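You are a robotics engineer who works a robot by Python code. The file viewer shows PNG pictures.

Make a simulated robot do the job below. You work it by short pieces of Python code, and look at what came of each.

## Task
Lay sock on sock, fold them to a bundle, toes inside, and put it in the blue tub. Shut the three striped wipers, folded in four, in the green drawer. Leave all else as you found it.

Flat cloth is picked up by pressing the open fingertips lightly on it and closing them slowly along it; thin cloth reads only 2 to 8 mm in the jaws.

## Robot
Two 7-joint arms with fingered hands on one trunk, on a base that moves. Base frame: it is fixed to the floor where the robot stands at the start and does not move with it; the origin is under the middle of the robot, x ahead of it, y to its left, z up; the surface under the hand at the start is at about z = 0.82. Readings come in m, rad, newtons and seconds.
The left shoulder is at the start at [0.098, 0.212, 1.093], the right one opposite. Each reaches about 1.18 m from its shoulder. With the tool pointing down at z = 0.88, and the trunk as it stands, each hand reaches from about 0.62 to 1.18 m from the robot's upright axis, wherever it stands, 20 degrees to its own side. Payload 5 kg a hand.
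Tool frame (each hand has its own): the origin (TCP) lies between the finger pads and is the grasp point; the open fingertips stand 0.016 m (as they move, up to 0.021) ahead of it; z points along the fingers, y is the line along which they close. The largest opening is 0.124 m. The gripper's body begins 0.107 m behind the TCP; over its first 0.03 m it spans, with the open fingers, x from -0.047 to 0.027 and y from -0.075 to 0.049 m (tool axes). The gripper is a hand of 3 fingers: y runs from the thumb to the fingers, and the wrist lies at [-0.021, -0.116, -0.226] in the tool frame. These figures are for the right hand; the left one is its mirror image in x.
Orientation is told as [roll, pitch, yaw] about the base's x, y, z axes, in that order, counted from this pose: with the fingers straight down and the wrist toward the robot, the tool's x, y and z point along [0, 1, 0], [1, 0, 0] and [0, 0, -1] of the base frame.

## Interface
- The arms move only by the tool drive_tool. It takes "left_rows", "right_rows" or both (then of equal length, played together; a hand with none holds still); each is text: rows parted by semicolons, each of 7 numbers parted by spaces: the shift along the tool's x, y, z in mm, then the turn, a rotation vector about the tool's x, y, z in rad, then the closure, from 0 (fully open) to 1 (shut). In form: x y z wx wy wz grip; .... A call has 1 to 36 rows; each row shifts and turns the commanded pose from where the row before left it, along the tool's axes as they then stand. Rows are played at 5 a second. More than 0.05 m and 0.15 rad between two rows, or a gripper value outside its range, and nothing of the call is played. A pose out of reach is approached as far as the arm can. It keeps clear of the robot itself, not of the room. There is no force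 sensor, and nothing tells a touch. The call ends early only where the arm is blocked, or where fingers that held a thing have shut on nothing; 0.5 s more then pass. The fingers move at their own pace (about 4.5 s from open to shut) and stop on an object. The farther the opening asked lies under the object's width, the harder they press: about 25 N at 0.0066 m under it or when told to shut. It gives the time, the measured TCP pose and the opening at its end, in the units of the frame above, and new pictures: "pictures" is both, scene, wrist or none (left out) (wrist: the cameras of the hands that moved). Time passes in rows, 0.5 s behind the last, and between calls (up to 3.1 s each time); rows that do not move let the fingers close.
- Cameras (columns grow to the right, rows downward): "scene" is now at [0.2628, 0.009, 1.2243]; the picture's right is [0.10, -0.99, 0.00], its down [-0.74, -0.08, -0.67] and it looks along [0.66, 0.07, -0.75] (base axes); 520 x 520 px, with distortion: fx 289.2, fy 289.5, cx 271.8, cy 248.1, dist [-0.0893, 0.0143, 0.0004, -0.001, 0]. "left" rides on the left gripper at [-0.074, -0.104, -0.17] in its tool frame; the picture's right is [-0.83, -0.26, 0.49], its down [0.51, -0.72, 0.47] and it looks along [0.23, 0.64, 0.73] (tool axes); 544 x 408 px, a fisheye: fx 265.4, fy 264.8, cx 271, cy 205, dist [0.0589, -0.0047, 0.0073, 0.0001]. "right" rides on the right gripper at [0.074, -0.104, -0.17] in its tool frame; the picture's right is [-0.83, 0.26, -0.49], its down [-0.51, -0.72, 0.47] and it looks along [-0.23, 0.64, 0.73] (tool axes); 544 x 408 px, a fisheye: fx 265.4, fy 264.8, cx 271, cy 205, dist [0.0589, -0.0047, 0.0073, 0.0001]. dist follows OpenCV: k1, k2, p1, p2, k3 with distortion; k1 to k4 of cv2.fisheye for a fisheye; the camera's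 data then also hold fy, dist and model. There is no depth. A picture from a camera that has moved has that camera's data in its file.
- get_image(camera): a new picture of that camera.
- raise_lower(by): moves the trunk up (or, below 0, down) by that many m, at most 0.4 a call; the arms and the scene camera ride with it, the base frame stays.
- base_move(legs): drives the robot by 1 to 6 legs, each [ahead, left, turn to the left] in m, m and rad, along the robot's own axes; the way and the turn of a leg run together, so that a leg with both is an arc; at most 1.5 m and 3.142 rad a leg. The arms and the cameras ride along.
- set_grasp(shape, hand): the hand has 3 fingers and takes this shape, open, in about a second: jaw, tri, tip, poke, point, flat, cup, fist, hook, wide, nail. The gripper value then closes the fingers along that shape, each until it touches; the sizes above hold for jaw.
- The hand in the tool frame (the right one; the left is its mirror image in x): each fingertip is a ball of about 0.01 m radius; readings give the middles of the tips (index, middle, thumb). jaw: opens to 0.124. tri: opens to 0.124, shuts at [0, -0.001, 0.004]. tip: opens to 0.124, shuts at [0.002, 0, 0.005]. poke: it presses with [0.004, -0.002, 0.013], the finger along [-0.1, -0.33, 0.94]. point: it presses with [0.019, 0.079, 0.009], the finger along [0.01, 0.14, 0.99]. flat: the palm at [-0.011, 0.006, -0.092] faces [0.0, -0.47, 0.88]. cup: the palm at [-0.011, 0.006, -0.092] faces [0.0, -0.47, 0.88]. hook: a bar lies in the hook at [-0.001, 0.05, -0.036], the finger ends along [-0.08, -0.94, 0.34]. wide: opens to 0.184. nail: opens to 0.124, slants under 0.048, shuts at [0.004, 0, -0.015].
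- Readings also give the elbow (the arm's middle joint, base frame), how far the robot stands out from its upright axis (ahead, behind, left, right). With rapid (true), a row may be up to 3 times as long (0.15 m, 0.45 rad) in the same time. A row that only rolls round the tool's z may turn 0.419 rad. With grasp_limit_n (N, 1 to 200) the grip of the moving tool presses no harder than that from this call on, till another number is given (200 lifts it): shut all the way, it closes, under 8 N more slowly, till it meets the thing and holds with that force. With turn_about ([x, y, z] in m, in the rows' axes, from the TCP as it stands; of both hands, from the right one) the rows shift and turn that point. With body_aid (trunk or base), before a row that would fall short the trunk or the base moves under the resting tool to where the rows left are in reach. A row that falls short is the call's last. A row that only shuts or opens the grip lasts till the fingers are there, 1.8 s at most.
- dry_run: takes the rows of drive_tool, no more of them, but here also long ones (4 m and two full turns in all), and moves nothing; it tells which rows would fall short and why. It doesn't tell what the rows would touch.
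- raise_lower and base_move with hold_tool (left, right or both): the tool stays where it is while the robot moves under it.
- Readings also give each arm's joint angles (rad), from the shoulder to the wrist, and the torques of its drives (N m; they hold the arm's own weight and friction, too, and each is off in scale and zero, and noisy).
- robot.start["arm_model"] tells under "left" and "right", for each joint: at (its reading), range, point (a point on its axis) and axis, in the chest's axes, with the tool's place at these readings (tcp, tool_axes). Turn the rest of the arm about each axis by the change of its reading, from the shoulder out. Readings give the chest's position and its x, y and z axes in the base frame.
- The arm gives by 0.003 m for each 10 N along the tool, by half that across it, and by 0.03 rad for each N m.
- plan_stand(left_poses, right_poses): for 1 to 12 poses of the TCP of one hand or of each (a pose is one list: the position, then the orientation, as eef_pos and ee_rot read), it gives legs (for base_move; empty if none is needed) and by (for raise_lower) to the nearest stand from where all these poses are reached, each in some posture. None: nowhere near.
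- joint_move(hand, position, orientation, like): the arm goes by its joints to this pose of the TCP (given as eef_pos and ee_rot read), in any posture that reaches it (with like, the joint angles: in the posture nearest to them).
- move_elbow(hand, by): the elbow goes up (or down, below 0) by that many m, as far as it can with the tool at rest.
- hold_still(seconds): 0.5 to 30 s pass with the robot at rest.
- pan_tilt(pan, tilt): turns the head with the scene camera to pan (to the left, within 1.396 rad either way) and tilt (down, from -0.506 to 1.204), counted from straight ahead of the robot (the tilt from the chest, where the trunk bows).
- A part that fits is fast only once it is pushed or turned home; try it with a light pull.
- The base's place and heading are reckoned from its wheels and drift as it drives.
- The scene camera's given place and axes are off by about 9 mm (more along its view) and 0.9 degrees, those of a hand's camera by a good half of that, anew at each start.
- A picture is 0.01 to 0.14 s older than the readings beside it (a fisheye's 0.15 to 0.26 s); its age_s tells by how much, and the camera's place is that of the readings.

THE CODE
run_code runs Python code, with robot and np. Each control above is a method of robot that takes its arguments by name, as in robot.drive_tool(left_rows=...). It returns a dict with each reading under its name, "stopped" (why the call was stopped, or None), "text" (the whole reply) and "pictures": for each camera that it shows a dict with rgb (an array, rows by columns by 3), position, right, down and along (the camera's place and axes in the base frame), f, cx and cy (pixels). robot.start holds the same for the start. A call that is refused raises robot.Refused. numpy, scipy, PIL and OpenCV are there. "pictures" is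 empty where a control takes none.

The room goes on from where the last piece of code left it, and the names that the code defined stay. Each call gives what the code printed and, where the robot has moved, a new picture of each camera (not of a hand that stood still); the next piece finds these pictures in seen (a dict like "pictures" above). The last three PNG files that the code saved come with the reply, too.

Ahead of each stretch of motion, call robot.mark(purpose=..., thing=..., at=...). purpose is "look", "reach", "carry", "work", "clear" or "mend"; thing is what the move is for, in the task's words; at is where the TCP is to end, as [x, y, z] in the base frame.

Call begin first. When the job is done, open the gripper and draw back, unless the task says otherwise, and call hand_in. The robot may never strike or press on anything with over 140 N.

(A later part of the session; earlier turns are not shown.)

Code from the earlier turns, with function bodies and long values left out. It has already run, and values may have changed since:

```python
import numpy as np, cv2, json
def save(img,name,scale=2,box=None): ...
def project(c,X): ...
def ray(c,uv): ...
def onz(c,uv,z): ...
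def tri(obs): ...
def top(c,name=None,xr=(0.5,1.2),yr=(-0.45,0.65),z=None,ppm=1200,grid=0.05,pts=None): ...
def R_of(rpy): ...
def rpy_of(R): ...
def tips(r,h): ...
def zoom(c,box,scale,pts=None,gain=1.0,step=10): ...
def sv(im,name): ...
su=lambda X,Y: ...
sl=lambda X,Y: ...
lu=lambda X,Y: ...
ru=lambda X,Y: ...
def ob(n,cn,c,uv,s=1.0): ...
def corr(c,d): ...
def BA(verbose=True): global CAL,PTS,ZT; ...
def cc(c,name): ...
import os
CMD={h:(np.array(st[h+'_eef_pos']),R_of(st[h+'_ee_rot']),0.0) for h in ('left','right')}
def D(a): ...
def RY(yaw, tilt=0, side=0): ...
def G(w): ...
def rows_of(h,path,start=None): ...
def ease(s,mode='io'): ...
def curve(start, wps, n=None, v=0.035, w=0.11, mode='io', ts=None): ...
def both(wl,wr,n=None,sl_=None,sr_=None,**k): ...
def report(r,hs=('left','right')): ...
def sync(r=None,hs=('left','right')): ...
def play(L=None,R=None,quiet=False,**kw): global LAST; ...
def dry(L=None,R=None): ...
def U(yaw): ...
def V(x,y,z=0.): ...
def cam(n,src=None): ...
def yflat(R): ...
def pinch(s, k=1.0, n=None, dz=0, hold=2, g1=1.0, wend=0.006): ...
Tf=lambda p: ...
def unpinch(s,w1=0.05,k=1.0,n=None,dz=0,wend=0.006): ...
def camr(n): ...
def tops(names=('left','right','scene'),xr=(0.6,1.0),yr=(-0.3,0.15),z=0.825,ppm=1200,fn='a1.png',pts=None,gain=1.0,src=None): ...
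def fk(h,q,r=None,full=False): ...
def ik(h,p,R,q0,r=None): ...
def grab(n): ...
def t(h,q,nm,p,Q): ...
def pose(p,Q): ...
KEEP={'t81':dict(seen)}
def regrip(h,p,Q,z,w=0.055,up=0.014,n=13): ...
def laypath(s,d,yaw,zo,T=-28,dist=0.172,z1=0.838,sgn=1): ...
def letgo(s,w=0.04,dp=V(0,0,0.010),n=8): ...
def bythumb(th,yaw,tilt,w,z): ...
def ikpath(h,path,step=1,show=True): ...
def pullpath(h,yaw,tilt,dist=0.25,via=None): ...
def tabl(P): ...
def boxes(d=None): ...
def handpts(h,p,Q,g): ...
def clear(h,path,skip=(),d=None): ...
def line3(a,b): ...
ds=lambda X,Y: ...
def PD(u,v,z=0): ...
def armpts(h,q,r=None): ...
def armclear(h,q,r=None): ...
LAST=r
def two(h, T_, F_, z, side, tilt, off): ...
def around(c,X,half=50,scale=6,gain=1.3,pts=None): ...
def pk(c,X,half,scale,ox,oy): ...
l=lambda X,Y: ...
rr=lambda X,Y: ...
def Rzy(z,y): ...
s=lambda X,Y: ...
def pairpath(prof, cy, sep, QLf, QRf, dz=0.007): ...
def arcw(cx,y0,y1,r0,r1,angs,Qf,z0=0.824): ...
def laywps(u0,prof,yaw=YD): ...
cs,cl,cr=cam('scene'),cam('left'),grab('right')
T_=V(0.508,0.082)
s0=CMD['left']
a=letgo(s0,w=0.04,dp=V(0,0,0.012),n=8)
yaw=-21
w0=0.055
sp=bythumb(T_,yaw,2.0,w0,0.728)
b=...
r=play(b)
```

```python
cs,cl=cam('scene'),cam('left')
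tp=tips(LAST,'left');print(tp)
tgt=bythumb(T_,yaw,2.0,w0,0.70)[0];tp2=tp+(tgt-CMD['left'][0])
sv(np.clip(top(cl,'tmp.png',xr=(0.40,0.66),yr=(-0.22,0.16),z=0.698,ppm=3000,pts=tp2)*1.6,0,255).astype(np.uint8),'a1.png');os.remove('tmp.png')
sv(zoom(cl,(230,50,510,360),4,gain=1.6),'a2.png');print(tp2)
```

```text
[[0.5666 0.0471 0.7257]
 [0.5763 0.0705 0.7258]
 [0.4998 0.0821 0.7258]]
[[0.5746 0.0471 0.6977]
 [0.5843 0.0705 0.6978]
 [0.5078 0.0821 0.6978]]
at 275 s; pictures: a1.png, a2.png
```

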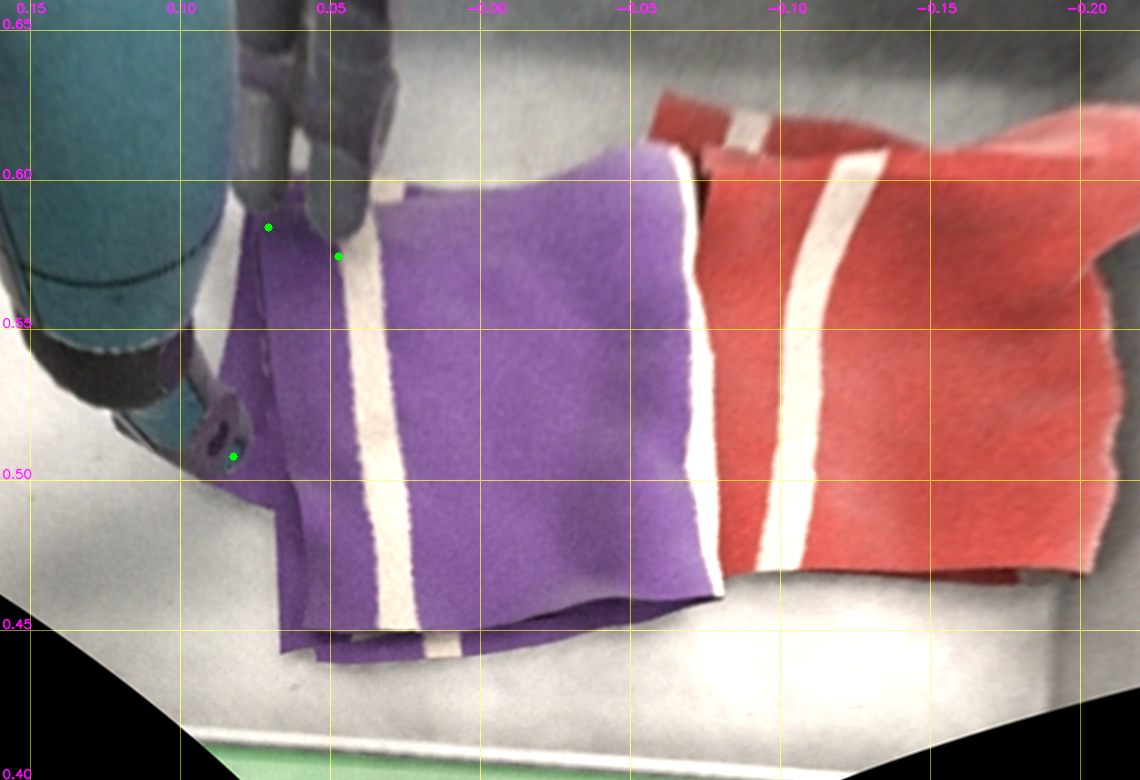

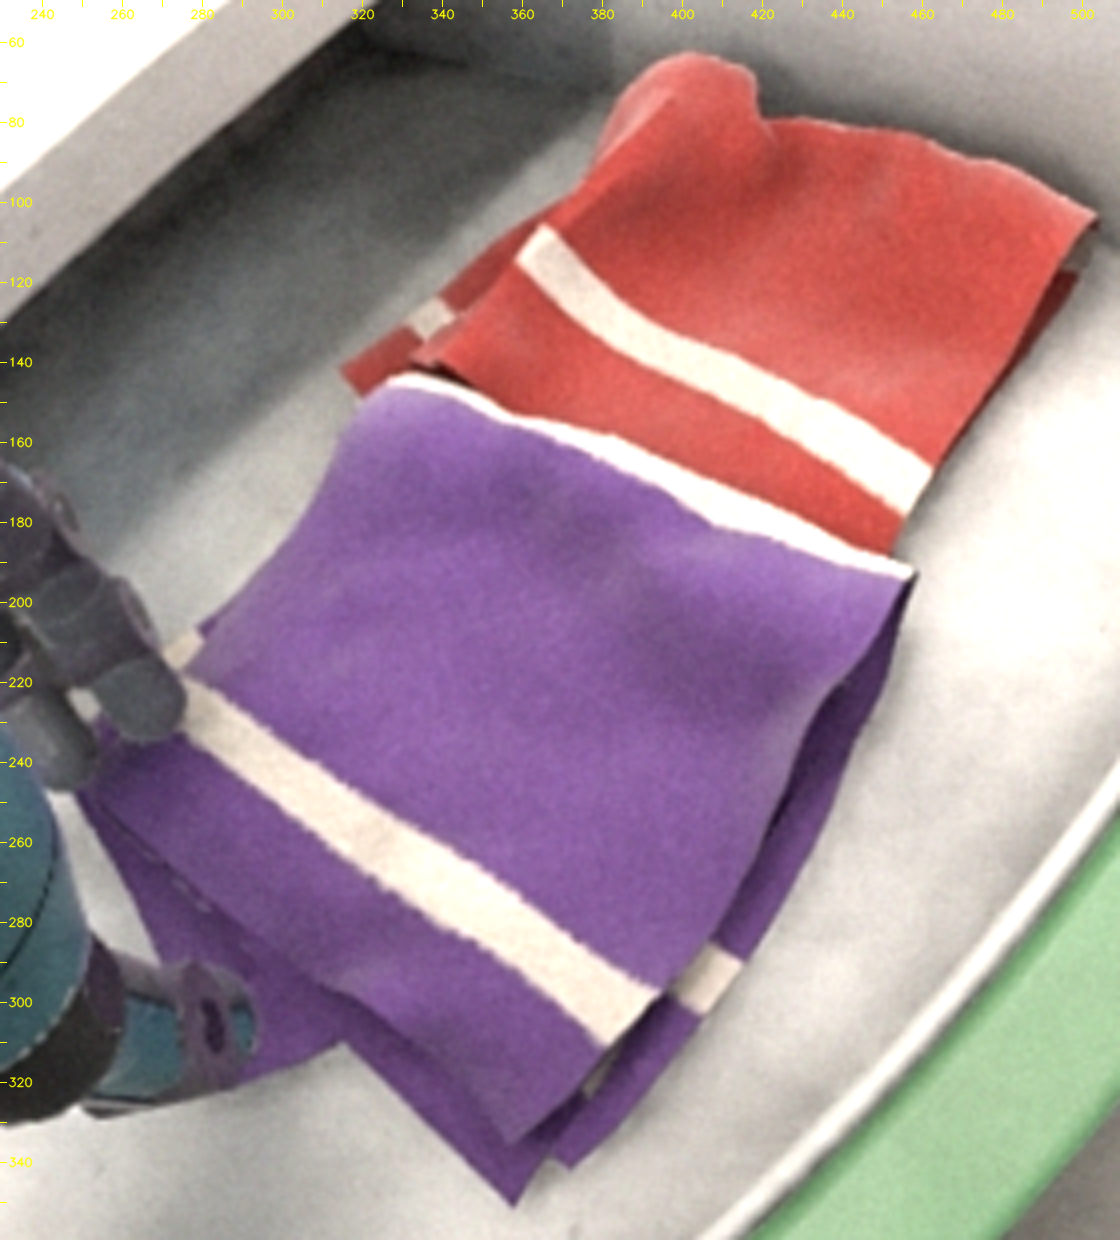

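```python
T0=V(0.508,0.087);T1=V(0.469,0.074);F0=V(0.453,0.047)
for side in (-10,10):
    s=two('left',T0,F0,0.7005,side,3.2,-0.008);print(side,s[0],rpy_of(s[1]),(1-s[2])*0.124,handpts('left',*s)[0][:3].round(4))
```

```text
-10 [0.4832 0.0641 0.7005] [-0.1745 -0.0559 -2.3949] 0.046535176019612164 [[0.4521 0.0485 0.699 ]
 [0.4686 0.0303 0.6947]
 [0.5071 0.0869 0.6957]]
10 [0.4832 0.0641 0.7005] [ 0.1745 -0.0559 -2.3949] 0.046535176019612164 [[0.4531 0.0471 0.6959]
 [0.47   0.0292 0.7002]
 [0.5078 0.0861 0.6957]]
at 275 s; pictures: none, as the robot has not moved
```

```python
s1=two('left',T0,F0,0.7005,10,4.5,-0.008);s2=two('left',T1,F0,0.7005,10,4.5,-0.008)
hv=(s1[0]+V(0,0,0.026),s1[1],s1[2])
b=curve(CMD['left'],[(V(0.52,0.068,0.752),RY(-50,2,2),G(0.052)),(V(0.497,0.066,0.755),RY(-100,3,6),G(0.049)),hv],w=0.135)
Q_=ikpath('left',b+[s1,s2]);print(len(b),clear('left',b),clear('left',[s1,s2]));print([armclear('left',q)['front'][0] for q in Q_[::2]],armclear('left',Q_[-1]),rpy_of(s2[1]),(1-s2[2])*.124)
dry(b+[s1,s2]);
```

```text
min [ 1.    0.81 -1.19  2.    0.37 -1.31 -1.49] max [ 1.33  0.97 -0.97  2.35  1.71 -0.94  0.79] err 0.0
16 {'front': (0.014, 15, 4), 'handle': (0.051, 15, 3), 'table': (0.021, 0, 4), 'sideL': (0.093, 15, 11), 'sideR': (0.194, 9, 4)} {'front': (0.014, 0, 4), 'handle': (0.044, 0, 3), 'table': (0.059, 0, 10), 'sideL': (0.071, 0, 11), 'sideR': (0.194, 1, 4)}
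[0.144, 0.159, 0.173, 0.183, 0.187, 0.187, 0.178, 0.17, 0.149] {'front': (0.134, 6), 'handle': (0.225, 8), 'table': (0.182, 8), 'sideL': (0.146, 6), 'sideR': (0.414, 8)} [ 0.1745 -0.0785 -1.848 ] 0.009347981810987002
every row is in reach
left fingertips at the last pose, as now bent (base frame): [[0.446, 0.027, 0.699], [0.47, 0.02, 0.703], [0.475, 0.097, 0.696]]
at 275 s; pictures: scene
```

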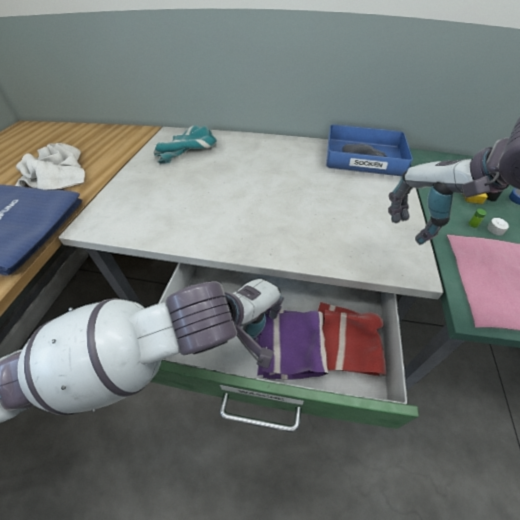

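```python
F0=V(0.459,0.042);T1=V(0.470,0.074)
s1=two('left',T0,F0,0.7005,7,4.5,-0.008);s2=two('left',T1,F0,0.7005,7,4.5,-0.008)
hv=(s1[0]+V(0.002,0,0.024),s1[1],s1[2])
b=curve(CMD['left'],[(V(0.522,0.068,0.750),RY(-50,2,2),G(0.052)),(V(0.502,0.065,0.752),RY(-97,3,5),G(0.049)),hv],w=0.135)
print(len(b),clear('left',b),clear('left',[s1,s2]))
robot.mark(purpose='mend',thing='purple striped wiper: even the stray corner',at=list(map(float,s1[0].round(3))))
r=play(b)
cl=camr('left');tp=tips(LAST,'left');tp2=tp+(s1[0]-CMD['left'][0]);print(tp2)
sv(np.clip(top(cl,'tmp.png',xr=(0.40,0.63),yr=(-0.1,0.16),z=0.696,ppm=3500,pts=tp2)*1.6,0,255).astype(np.uint8),'a1.png');os.remove('tmp.png')
```

```text
15 {'front': (0.027, 14, 4), 'handle': (0.06, 14, 3), 'table': (0.021, 0, 4), 'sideL': (0.099, 14, 11), 'sideR': (0.192, 9, 4)} {'front': (0.025, 0, 4), 'handle': (0.053, 0, 3), 'table': (0.059, 0, 10), 'sideL': (0.08, 0, 11), 'sideR': (0.19, 1, 4)}
Traceback (most recent call last):
  File "code129", line 7, in <module>
    r=play(b)
  File "code6", line 57, in play
    r=robot.drive_tool(**a,**kw);LAST=r;LOG.append(r)
Refused: row 6 steps farther than a row can; nothing moved
at 275 s; pictures: scene
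```

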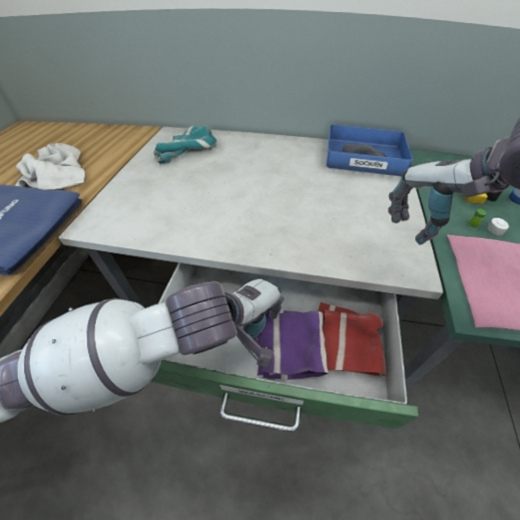

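```python
b=curve(CMD['left'],[(V(0.522,0.068,0.750),RY(-50,2,2),G(0.052)),(V(0.502,0.065,0.752),RY(-97,3,5),G(0.049)),hv],n=18)
r=play(b)
cl=camr('left') if 'left' in LAST['pictures'] else grab('left');tp=tips(LAST,'left');tp2=tp+(s1[0]-CMD['left'][0]);print(tp2)
sv(np.clip(top(cl,'tmp.png',xr=(0.40,0.63),yr=(-0.1,0.16),z=0.696,ppm=3500,pts=tp2)*1.6,0,255).astype(np.uint8),'a1.png');os.remove('tmp.png')
```

```text
l t=279.5 [0.4881 0.0629 0.7255] err mm [-0.4  1.   1. ] rot 0.004 w 0.0458 tipz [0.722  0.725  0.7204] tq [32.12, 12.68, 13.61, 6.35]
[[0.4595 0.0432 0.698 ]
 [0.4776 0.0274 0.701 ]
 [0.5085 0.0888 0.6964]]
at 279 s; pictures: scene, left, a1.png
```

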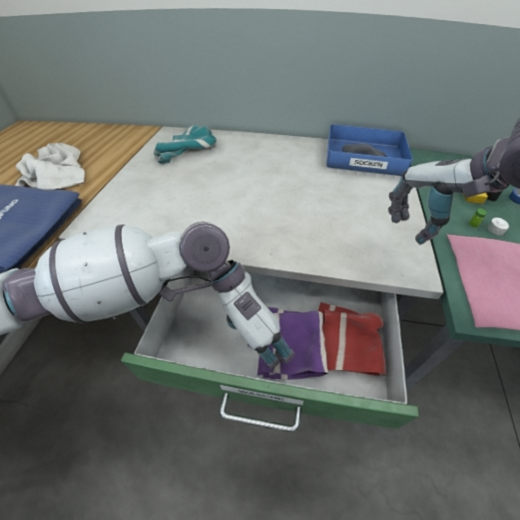

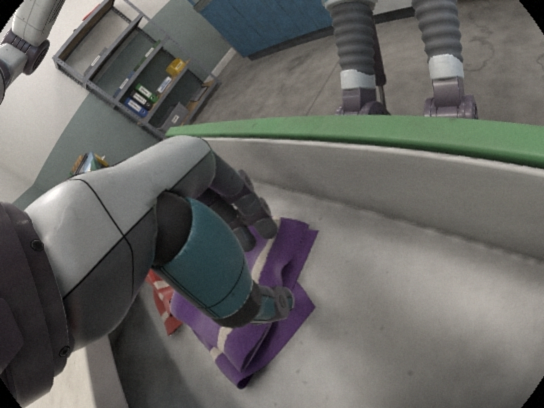

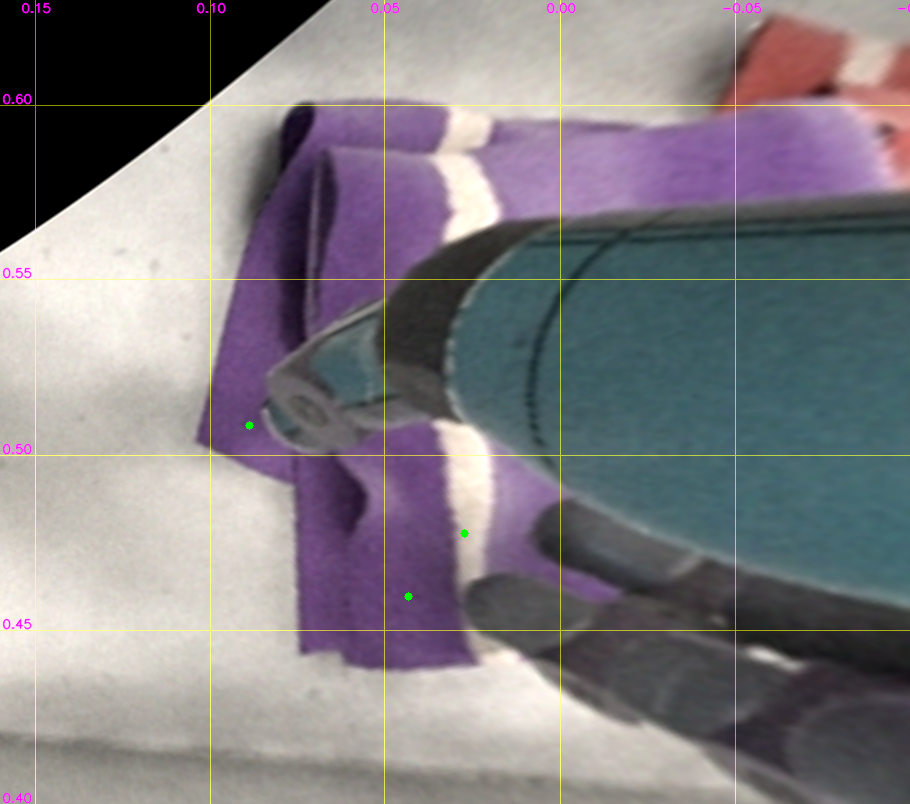

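```python
T0=V(0.509,0.0935);T1=V(0.469,0.081);F0=V(0.4585,0.048)
z=0.700
s1=two('left',T0,F0,z,7,4.5,-0.008)
a=curve(CMD['left'],[(s1[0]+V(0,0,0.008),s1[1],s1[2]),s1],n=4)
r=play(a)
e=r['left_eef_pos'][2]-z;print('press',e)
z2=z+(e-0.0045)
c=[two('left',T0+(T1-T0)*k,F0,z2,7,4.5+2*k,-0.008) for k in np.arange(1,11)/10]
c+=[c[-1]]
print([round((1-s[2])*.124,3) for s in c])
if 0.002<e<0.008: r=play(c)
```

```text
l t=280.6 [0.4867 0.0693 0.7057] err mm [-0.1  1.2  5.7] rot 0.011 w 0.0461 tipz [0.7019 0.7055 0.7009] tq [27.5, 13.97, 10.55, 4.98]
press 0.005700000000000038
[0.043, 0.039, 0.035, 0.032, 0.028, 0.025, 0.021, 0.018, 0.015, 0.013, 0.013]
l t=283.3 [0.4671 0.0649 0.7035] err mm [-0.6  0.7  2.3] rot 0.007 w 0.0101 tipz [0.7001 0.7035 0.7025] tq [23.39, 20.6, 11.96, 7.05]
at 283 s; pictures: scene, left
```

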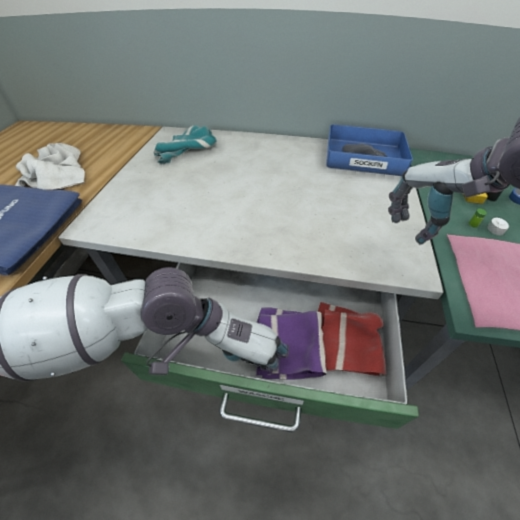

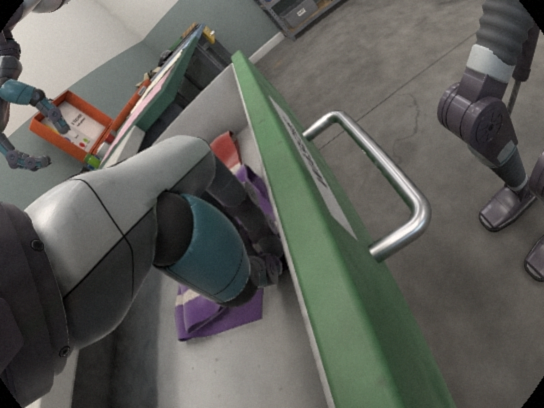

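```python
cs,cl=cam('scene'),cam('left');tp=tips(LAST,'left');print(tp)
t1=np.clip(top(cl,'tmp.png',xr=(0.40,0.63),yr=(-0.1,0.16),z=0.696,ppm=3500,pts=tp)*1.8,0,255).astype(np.uint8);os.remove('tmp.png')
sv(t1,'a1.png');sv(np.hstack([zoom(cl,(160,200,310,360),6,gain=2.0),zoom(cs,(230,290,350,410),8,gain=1.5)]),'a2.png')
```

```text
[[0.4568 0.0554 0.7001]
 [0.4821 0.0511 0.7035]
 [0.4665 0.0712 0.7025]]
at 283 s; pictures: a1.png, a2.png
```

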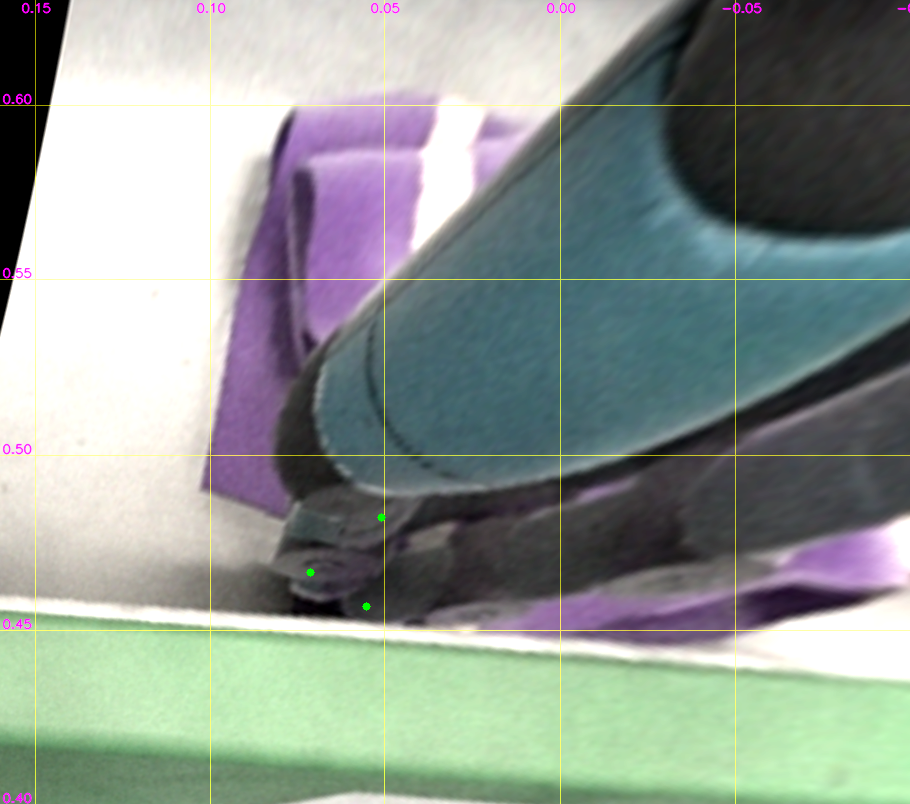

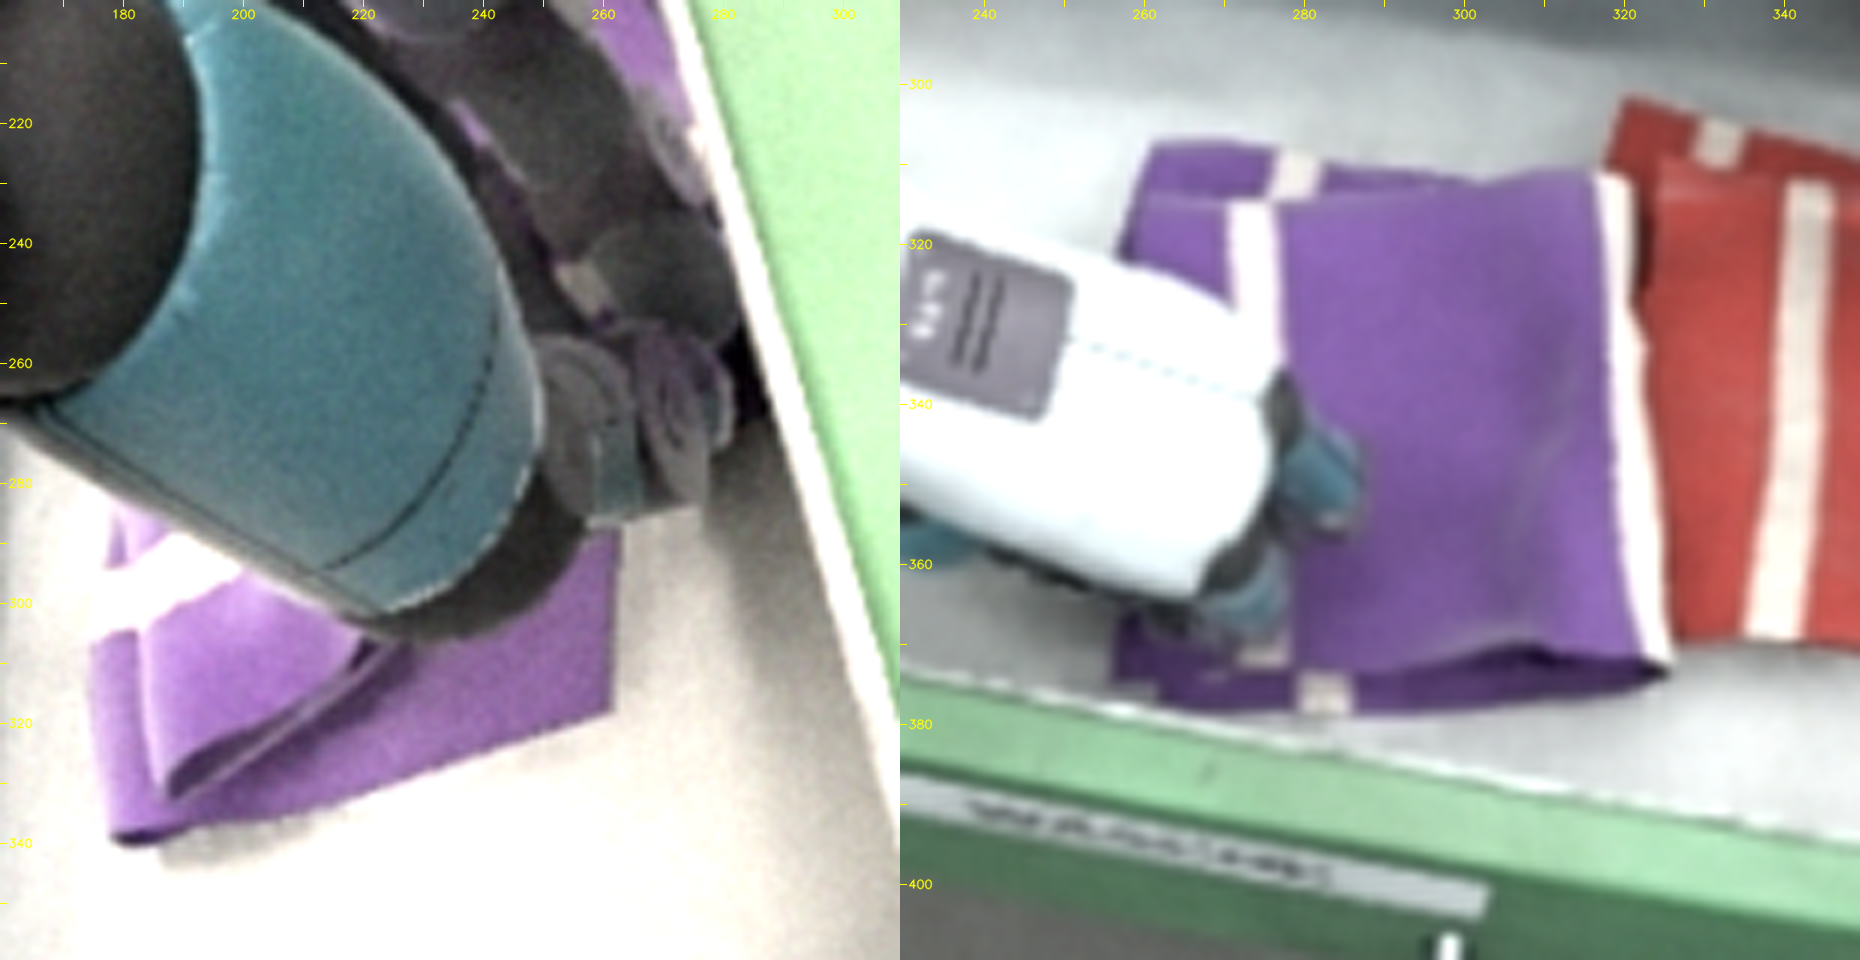

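```python
T0=V(0.497,0.092);T1=V(0.465,0.091);F0=V(0.458,0.044)
z=0.7005
s0=CMD['left'];s1=two('left',T0,F0,z,7,6.0,-0.008)
a=curve(s0,[(s0[0]+V(0.001,0,0.007),None,G(0.022)),(s0[0]*0.5+s1[0]*0.5+V(0,0,0.016),two('left',T0*0.5+T1*0.5,F0,z,7,6,-0.008)[1],G(0.034)),(s1[0]+V(0,0,0.009),s1[1],s1[2]),s1],n=11,mode='lin',ts=[3,3,3,2])
c=[two('left',T0+(T1-T0)*k,F0,z,7,6.0+2*k,-0.008) for k in np.arange(1,9)/8]
print([round((1-s[2])*.124,3) for s in [s1]+c],clear('left',a+c));Q_=ikpath('left',a+c);print(armclear('left',Q_[-1]))
r=play(a);print(tips(r,'left'))
r=play(c);print(tips(r,'left'))
cl=grab('left');tp=tips(LAST,'left')
t1=np.clip(top(cl,'tmp.png',xr=(0.40,0.63),yr=(-0.1,0.16),z=0.696,ppm=3500,pts=tp)*1.8,0,255).astype(np.uint8);os.remove('tmp.png');sv(t1,'a1.png')
```

```text
Traceback (most recent call last):
  File "code133", line 4, in <module>
    a=curve(s0,[(s0[0]+V(0.001,0,0.007),None,G(0.022)),(s0[0]*0.5+s1[0]*0.5+V(0,0,0.016),two('left',T0*0.5+T1*0.5,F0,z,7,6,-0.008)[1],G(0.034)),(s1[0]+V(0,0,0.009),s1[1],s1[2]),s1],n=11,mode='lin',ts=[3,3,3,2])
  File "code6", line 30, in curve
    t/=t[-1]
numpy._core._exceptions._UFuncOutputCastingError: Cannot cast ufunc 'divide' output from dtype('float64') to dtype('int64') with casting rule 'same_kind'
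at 283 s; pictures: none, as the robot has not moved
```

```python
a=curve(s0,[(s0[0]+V(0.001,0,0.007),None,G(0.022)),(s0[0]*0.5+s1[0]*0.5+V(0,0,0.016),two('left',T0*0.5+T1*0.5,F0,z,7,6,-0.008)[1],G(0.034)),(s1[0]+V(0,0,0.009),s1[1],s1[2]),s1],n=11,mode='lin',ts=[3.,3.,3.,2.])
c=[two('left',T0+(T1-T0)*k,F0,z,7,6.0+2*k,-0.008) for k in np.arange(1,9)/8]
print([round((1-s[2])*.124,3) for s in [s1]+c],clear('left',a+c));Q_=ikpath('left',a+c);print(armclear('left',Q_[-1]))
assert armclear('left',Q_[-1])['front'][0]>0.1 and clear('left',a+c)['front'][0]>0.015
r=play(a);print(tips(r,'left'))
r=play(c);print(tips(r,'left'))
cl=grab('left');tp=tips(LAST,'left')
t1=np.clip(top(cl,'tmp.png',xr=(0.40,0.63),yr=(-0.1,0.16),z=0.696,ppm=3500,pts=tp)*1.8,0,255).astype(np.uint8);os.remove('tmp.png');sv(t1,'a1.png')
```

```text
[0.04, 0.038, 0.035, 0.033, 0.031, 0.029, 0.028, 0.027, 0.026] {'front': (0.017, 18, 8), 'handle': (0.05, 18, 7), 'table': (0.07, 10, 10), 'sideL': (0.075, 10, 11), 'sideR': (0.196, 5, 4)}
  min [ 1.11  0.89 -1.21  2.05  1.19 -1.1  -1.25] max [ 1.3   1.01 -1.14  2.25  1.66 -0.76 -0.57] err 0.0
{'front': (0.127, 8), 'handle': (0.216, 8), 'table': (0.203, 8), 'sideL': (0.141, 7), 'sideR': (0.43, 8)}
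l t=286.6 [0.4803 0.067  0.7067] err mm [-0.6  1.1  6.2] rot 0.013 w 0.0391 tipz [0.704  0.7073 0.7013] tq [24.59, 16.11, 9.19, 4.0]
[[0.4572 0.046  0.704 ]
 [0.4781 0.0329 0.7073]
 [0.4962 0.0906 0.7013]]
l t=288.8 [0.4651 0.0676 0.7067] err mm [-0.4  0.   6.2] rot 0.008 w 0.0258 tipz [0.705  0.7072 0.7009] tq [18.94, 23.84, 8.54, 5.0]
[[0.4567 0.0438 0.705 ]
 [0.482  0.0449 0.7072]
 [0.4664 0.0884 0.7009]]
at 289 s; pictures: scene, left, a1.png
```

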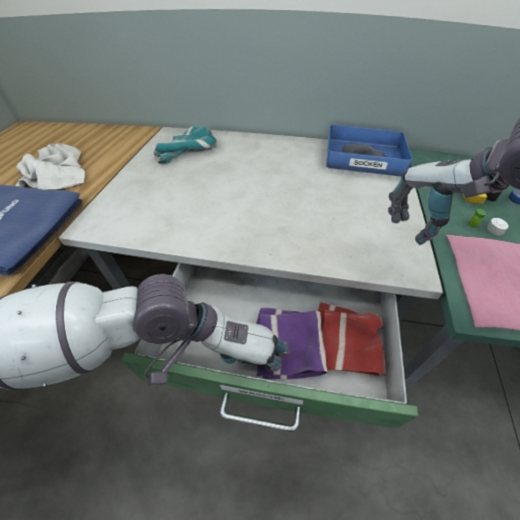

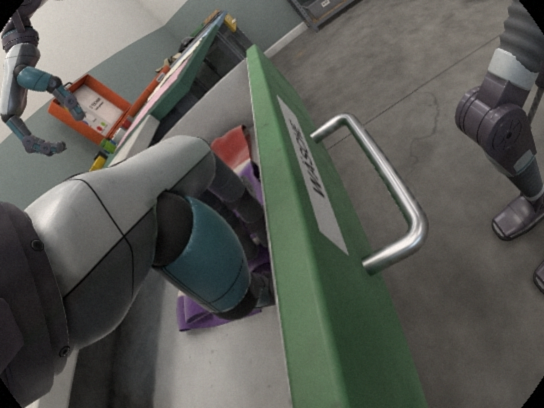

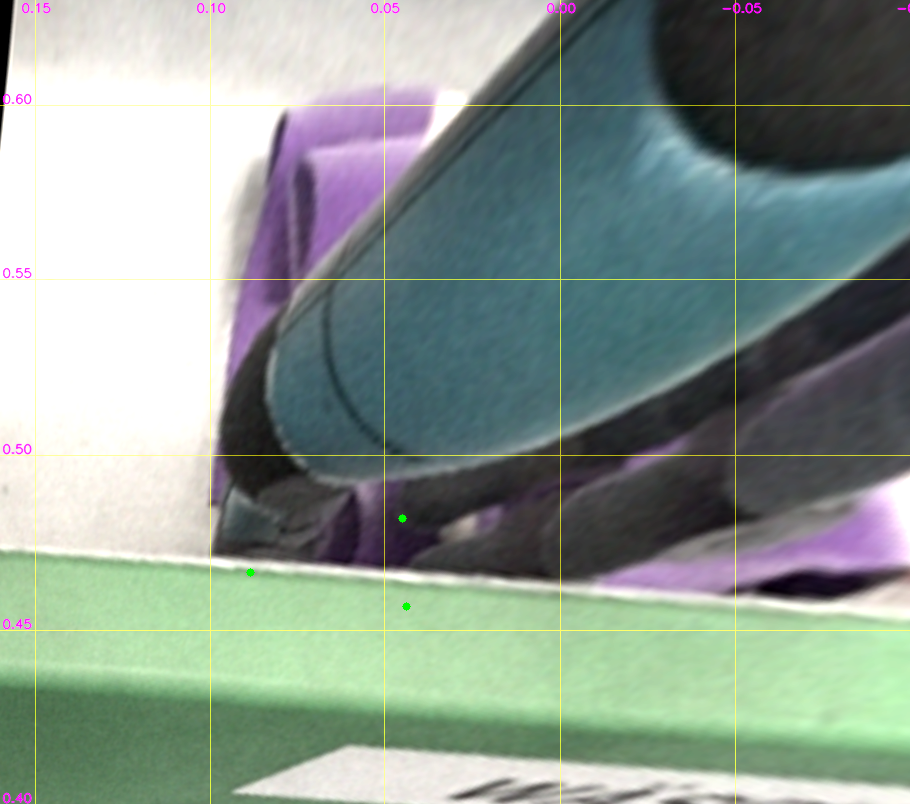

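```python
wl=[(V(0.47,0.07,0.735),RY(-86,6,4),G(0.034)),(V(0.50,0.10,0.82),RY(-76,2,0),G(0.04)),(V(0.60,0.19,0.90),RY(-50,0,0),G(0.045)),(V(0.78,0.32,0.945),RY(-15,4,0),G(0.05)),(V(0.95,0.43,0.95),RY(12,10,0),G(0.05))]
L_=curve(CMD['left'],wl,n=24,ts=[1.3,2.3,4.,5.5,5.])
Q_=ikpath('left',L_);print(clear('left',L_),[armclear('left',q)['front'][0] for q in Q_[::3]]);dry(L_);
print(max(np.linalg.norm(a[0]-b[0]) for a,b in zip(L_,L_[1:])))
cs=cam('scene');sv(zoom(cs,(140,110,230,175),12,gain=1.2),'a1.png')
```

```text
min [ 1.16  0.87 -1.17  1.42  0.74 -1.16 -0.53] max [ 1.65  1.16 -0.88  2.32  1.31 -0.77  0.66] err 0.0
{'front': (0.024, 0, 7), 'handle': (0.056, 0, 6), 'table': (0.06, 8, 1), 'sideL': (0.101, 0, 10), 'sideR': (0.199, 0, 4)} [0.139, 0.195, 0.268, 0.326, 0.363, 0.382, 0.381, 0.365]
every row is in reach
left fingertips at the last pose, as now bent (base frame): [[0.976, 0.425, 0.95], [0.971, 0.449, 0.95], [0.93, 0.427, 0.944]]
0.0405376463361819
at 289 s; pictures: scene, a1.png
```

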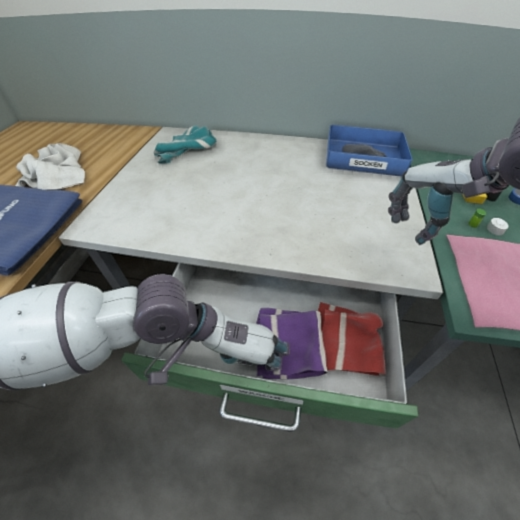

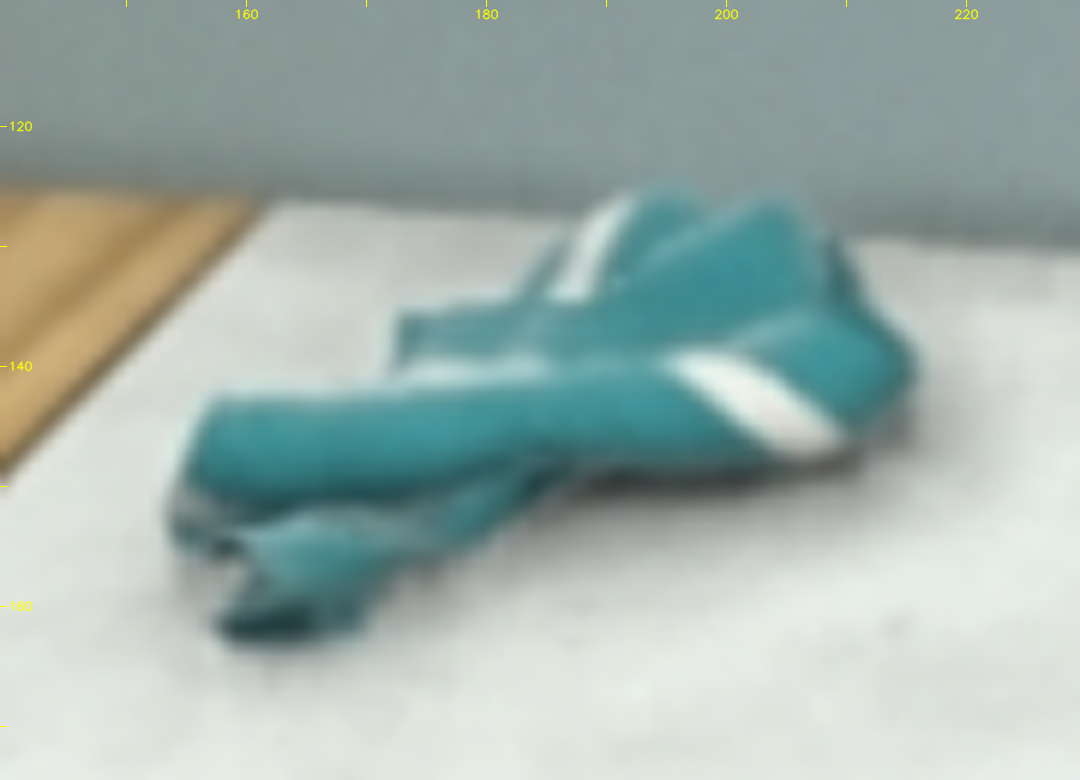

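```python
cl=cam('left');pL,RL=np.array(LAST['left_eef_pos']),R_of(LAST['left_ee_rot'])
def camat(c,p0,R0,p,R):
    d=dict(c);M=R@R0.T
    d['position']=p+M@(c['position']-p0)
    for k in ('right','down','along'): d[k]=M@c[k]
    return d
CL0=(cl,pL,RL)
TP=np.array([[1.01,0.44,0.825],[1.06,0.48,0.83],[1.08,0.48,0.85],[1.15,0.45,0.83],[1.12,0.31,0.84],[1.19,0.36,0.85]])
for p,Q in [(V(0.95,0.43,0.95),RY(12,10)),(V(0.98,0.50,0.93),RY(5,10)),(V(0.99,0.49,0.92),RY(0,5)),(V(1.0,0.47,0.93),RY(0,0)),(V(0.98,0.47,0.91),RY(10,5))]:
    print(p,project(camat(*CL0,p,Q),TP).round().tolist())
```

```text
[0.95 0.43 0.95] [[313.0, 269.0], [283.0, 245.0], [276.0, 227.0], [298.0, 195.0], [383.0, 167.0], [339.0, 149.0]]
[0.98 0.5  0.93] [[361.0, 261.0], [318.0, 240.0], [308.0, 220.0], [322.0, 185.0], [416.0, 146.0], [362.0, 133.0]]
[0.99 0.49 0.92] [[346.0, 259.0], [300.0, 240.0], [288.0, 221.0], [300.0, 182.0], [394.0, 137.0], [338.0, 126.0]]
[1.   0.47 0.93] [[333.0, 271.0], [288.0, 251.0], [276.0, 232.0], [287.0, 189.0], [382.0, 145.0], [325.0, 131.0]]
[0.98 0.47 0.91] [[330.0, 259.0], [290.0, 233.0], [280.0, 211.0], [301.0, 173.0], [402.0, 138.0], [347.0, 119.0]]
at 289 s; pictures: none, as the robot has not moved
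```

```python
wl=[(V(0.47,0.07,0.735),RY(-86,6,4),G(0.034)),(V(0.50,0.10,0.82),RY(-76,2,0),G(0.04)),(V(0.60,0.20,0.895),RY(-52,0,0),G(0.045)),(V(0.79,0.36,0.935),RY(-18,4,0),G(0.05)),(V(0.98,0.49,0.92),RY(7,10,0),G(0.05))]
L_=curve(CMD['left'],wl,n=25,ts=[1.3,2.3,4.,5.8,5.5])
robot.mark(purpose='reach',thing='teal striped wiper',at=[0.98,0.49,0.92])
play(L_);
```

```text
l t=294.4 [0.9812 0.4884 0.9209] err mm [ 1.2 -1.6  0.9] rot 0.009 w 0.047 tipz [0.9216 0.9223 0.9113] tq [45.36, 16.87, 14.37, 6.23]
at 294 s; pictures: scene, left
```

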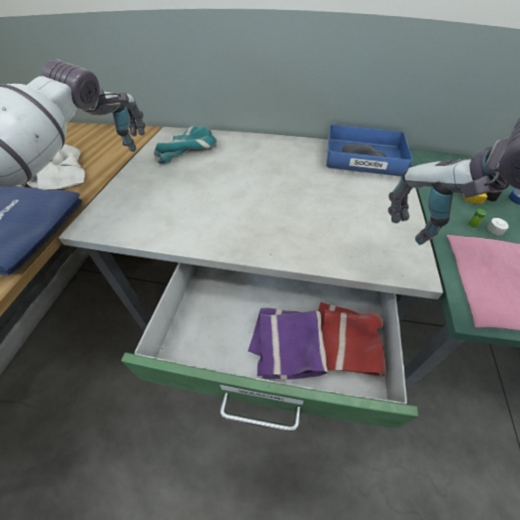

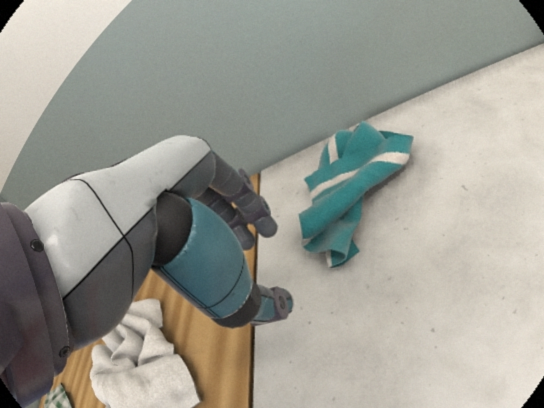

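```python
cs,cl=cam('scene'),cam('left');KEEP['teal0']=(cs,cl)
ims=[grab('left')['rgb'].astype(float) for i in range(4)];cl2=dict(cl);cl2['rgb']=np.mean(ims+[cl['rgb']],0).astype(np.uint8)
sv(zoom(cl2,(285,110,425,280),7,gain=1.25),'a1.png')
top(cs,'a2.png',xr=(0.38,0.70),yr=(-0.26,0.32),z=0.70,ppm=2000)
sv(zoom(cl2,(290,200,375,275),14,gain=1.5,step=5),'a3.png')
```

```text
at 294 s; pictures: a1.png, a2.png, a3.png
```

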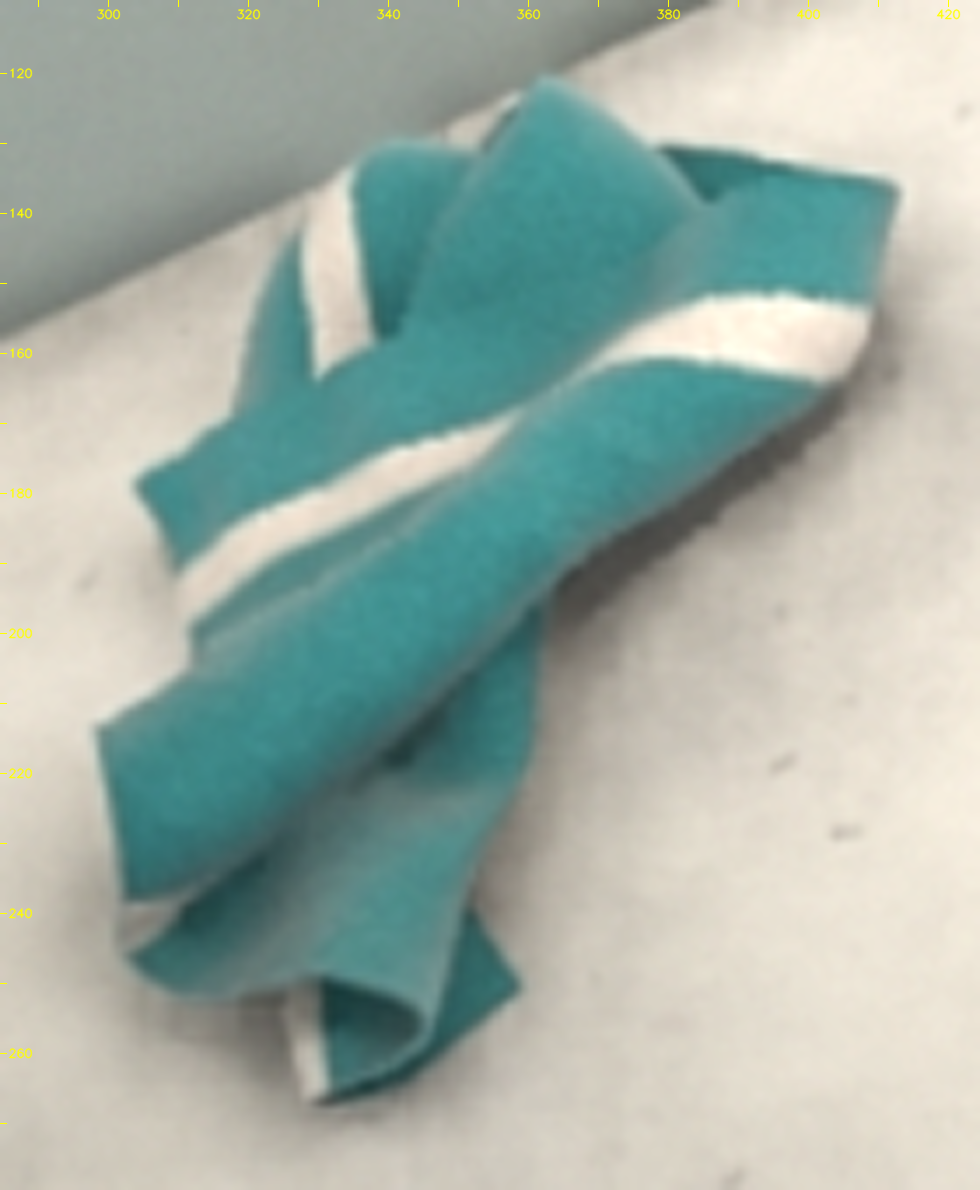

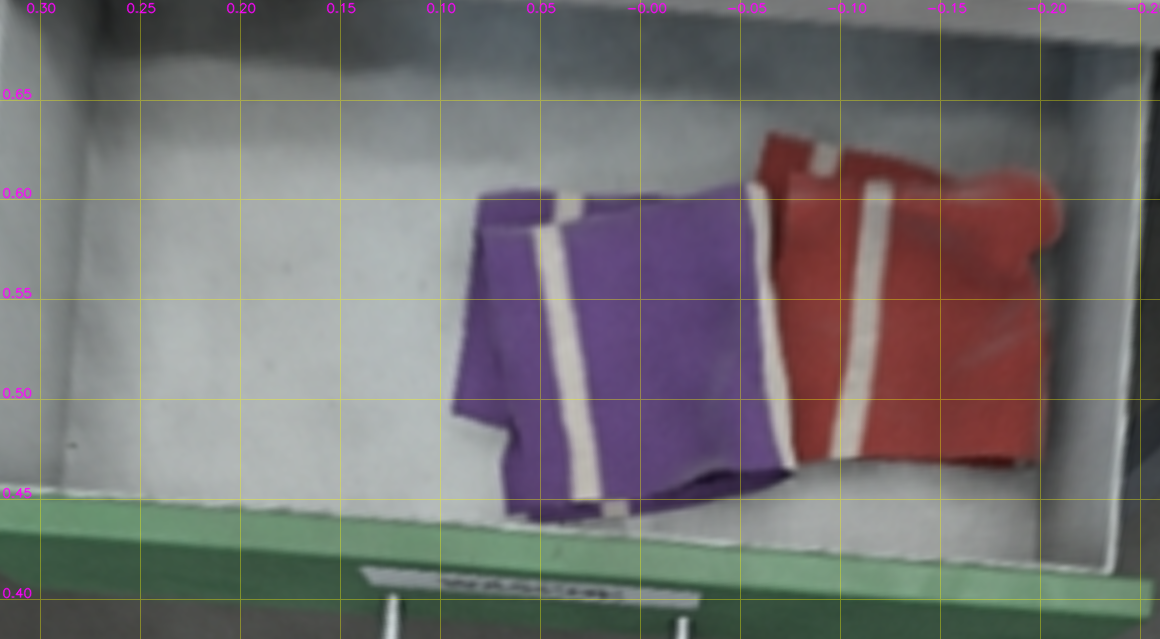

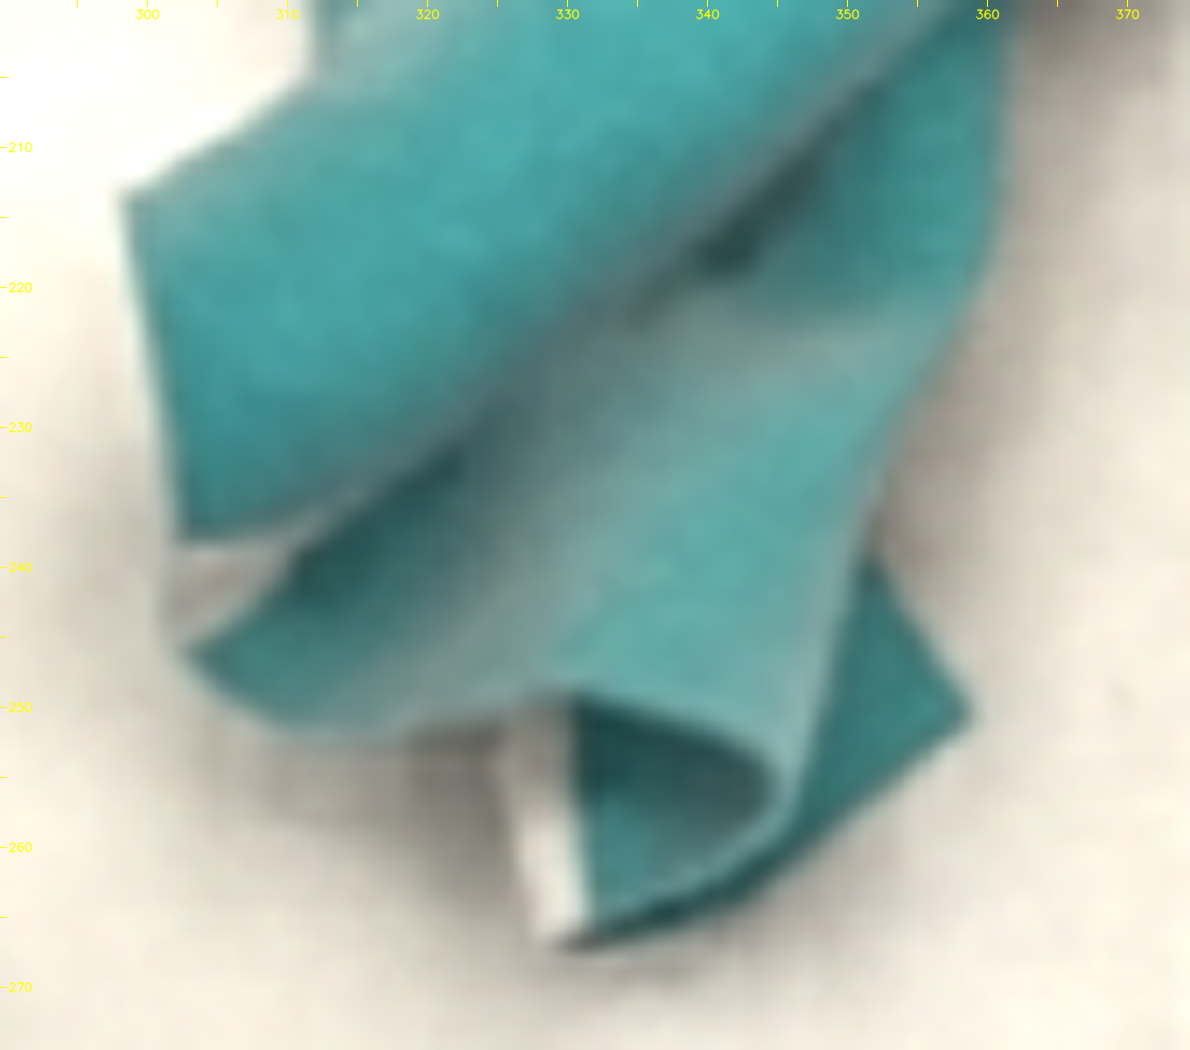

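```python
for nm,a,b in [('K1',(304,179),(172.5,135.7)),('stripe1 edge',(311,195),(172.5,141)),('stripe1 in',(340,176),(185,140)),('ridge end',(298,213),(157.5,142.7)),('centre stripe edge',(302,243),(154,152)),('loop top',(330,249),(160,153.5)),('stripe3 edge',(329,267),(157.5,162)),('K2',(359,251),(170,161.7)),('side edge',(330,164),(186,134.3)),('peak',(363,121),(204,126)),('right end',(413,136),(216,139))]:
    print(nm,tri([(cl,a),(cs,b)]),onz(cl,[a],0.822))
tops(('left','scene'),xr=(0.97,1.24),yr=(0.26,0.56),z=0.83,ppm=2800,fn='a1.png',gain=1.15)
```

```text
K1 (array([1.1673, 0.4611, 0.8356]), [0.0007, 0.0007]) [[1.1843 0.4652 0.822 ]]
stripe1 edge (array([1.1446, 0.4584, 0.8245]), [0.0043, 0.0043]) [[1.1428 0.4614 0.822 ]]
stripe1 in (array([1.1448, 0.4101, 0.8308]), [0.0026, 0.0026]) [[1.1518 0.412  0.822 ]]
ridge end (array([1.0841, 0.4764, 0.8546]), [0.0022, 0.0022]) [[1.1205 0.4867 0.822 ]]
centre stripe edge (array([1.0565, 0.485 , 0.8345]), [0.0002, 0.0002]) [[1.0671 0.4896 0.822 ]]
loop top (array([1.0227, 0.4489, 0.8489]), [0.0018, 0.0018]) [[1.0411 0.4565 0.822 ]]
stripe3 edge (array([1.0196, 0.463 , 0.8204]), [0.0006, 0.0006]) [[1.0183 0.4631 0.822 ]]
K2 (array([1.0257, 0.4243, 0.8188]), [0.0015, 0.0015]) [[1.0225 0.4251 0.822 ]]
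side edge (array([1.1755, 0.4157, 0.8353]), [0.0035, 0.0035]) [[1.1881 0.4184 0.822 ]]
peak (array([1.1847, 0.3461, 0.8665]), [0.0005, 0.0005]) [[1.254  0.3355 0.822 ]]
right end (array([1.1385, 0.2967, 0.8418]), [0.0027, 0.0027]) [[1.1584 0.2902 0.822 ]]
at 294 s; pictures: a1.png
```

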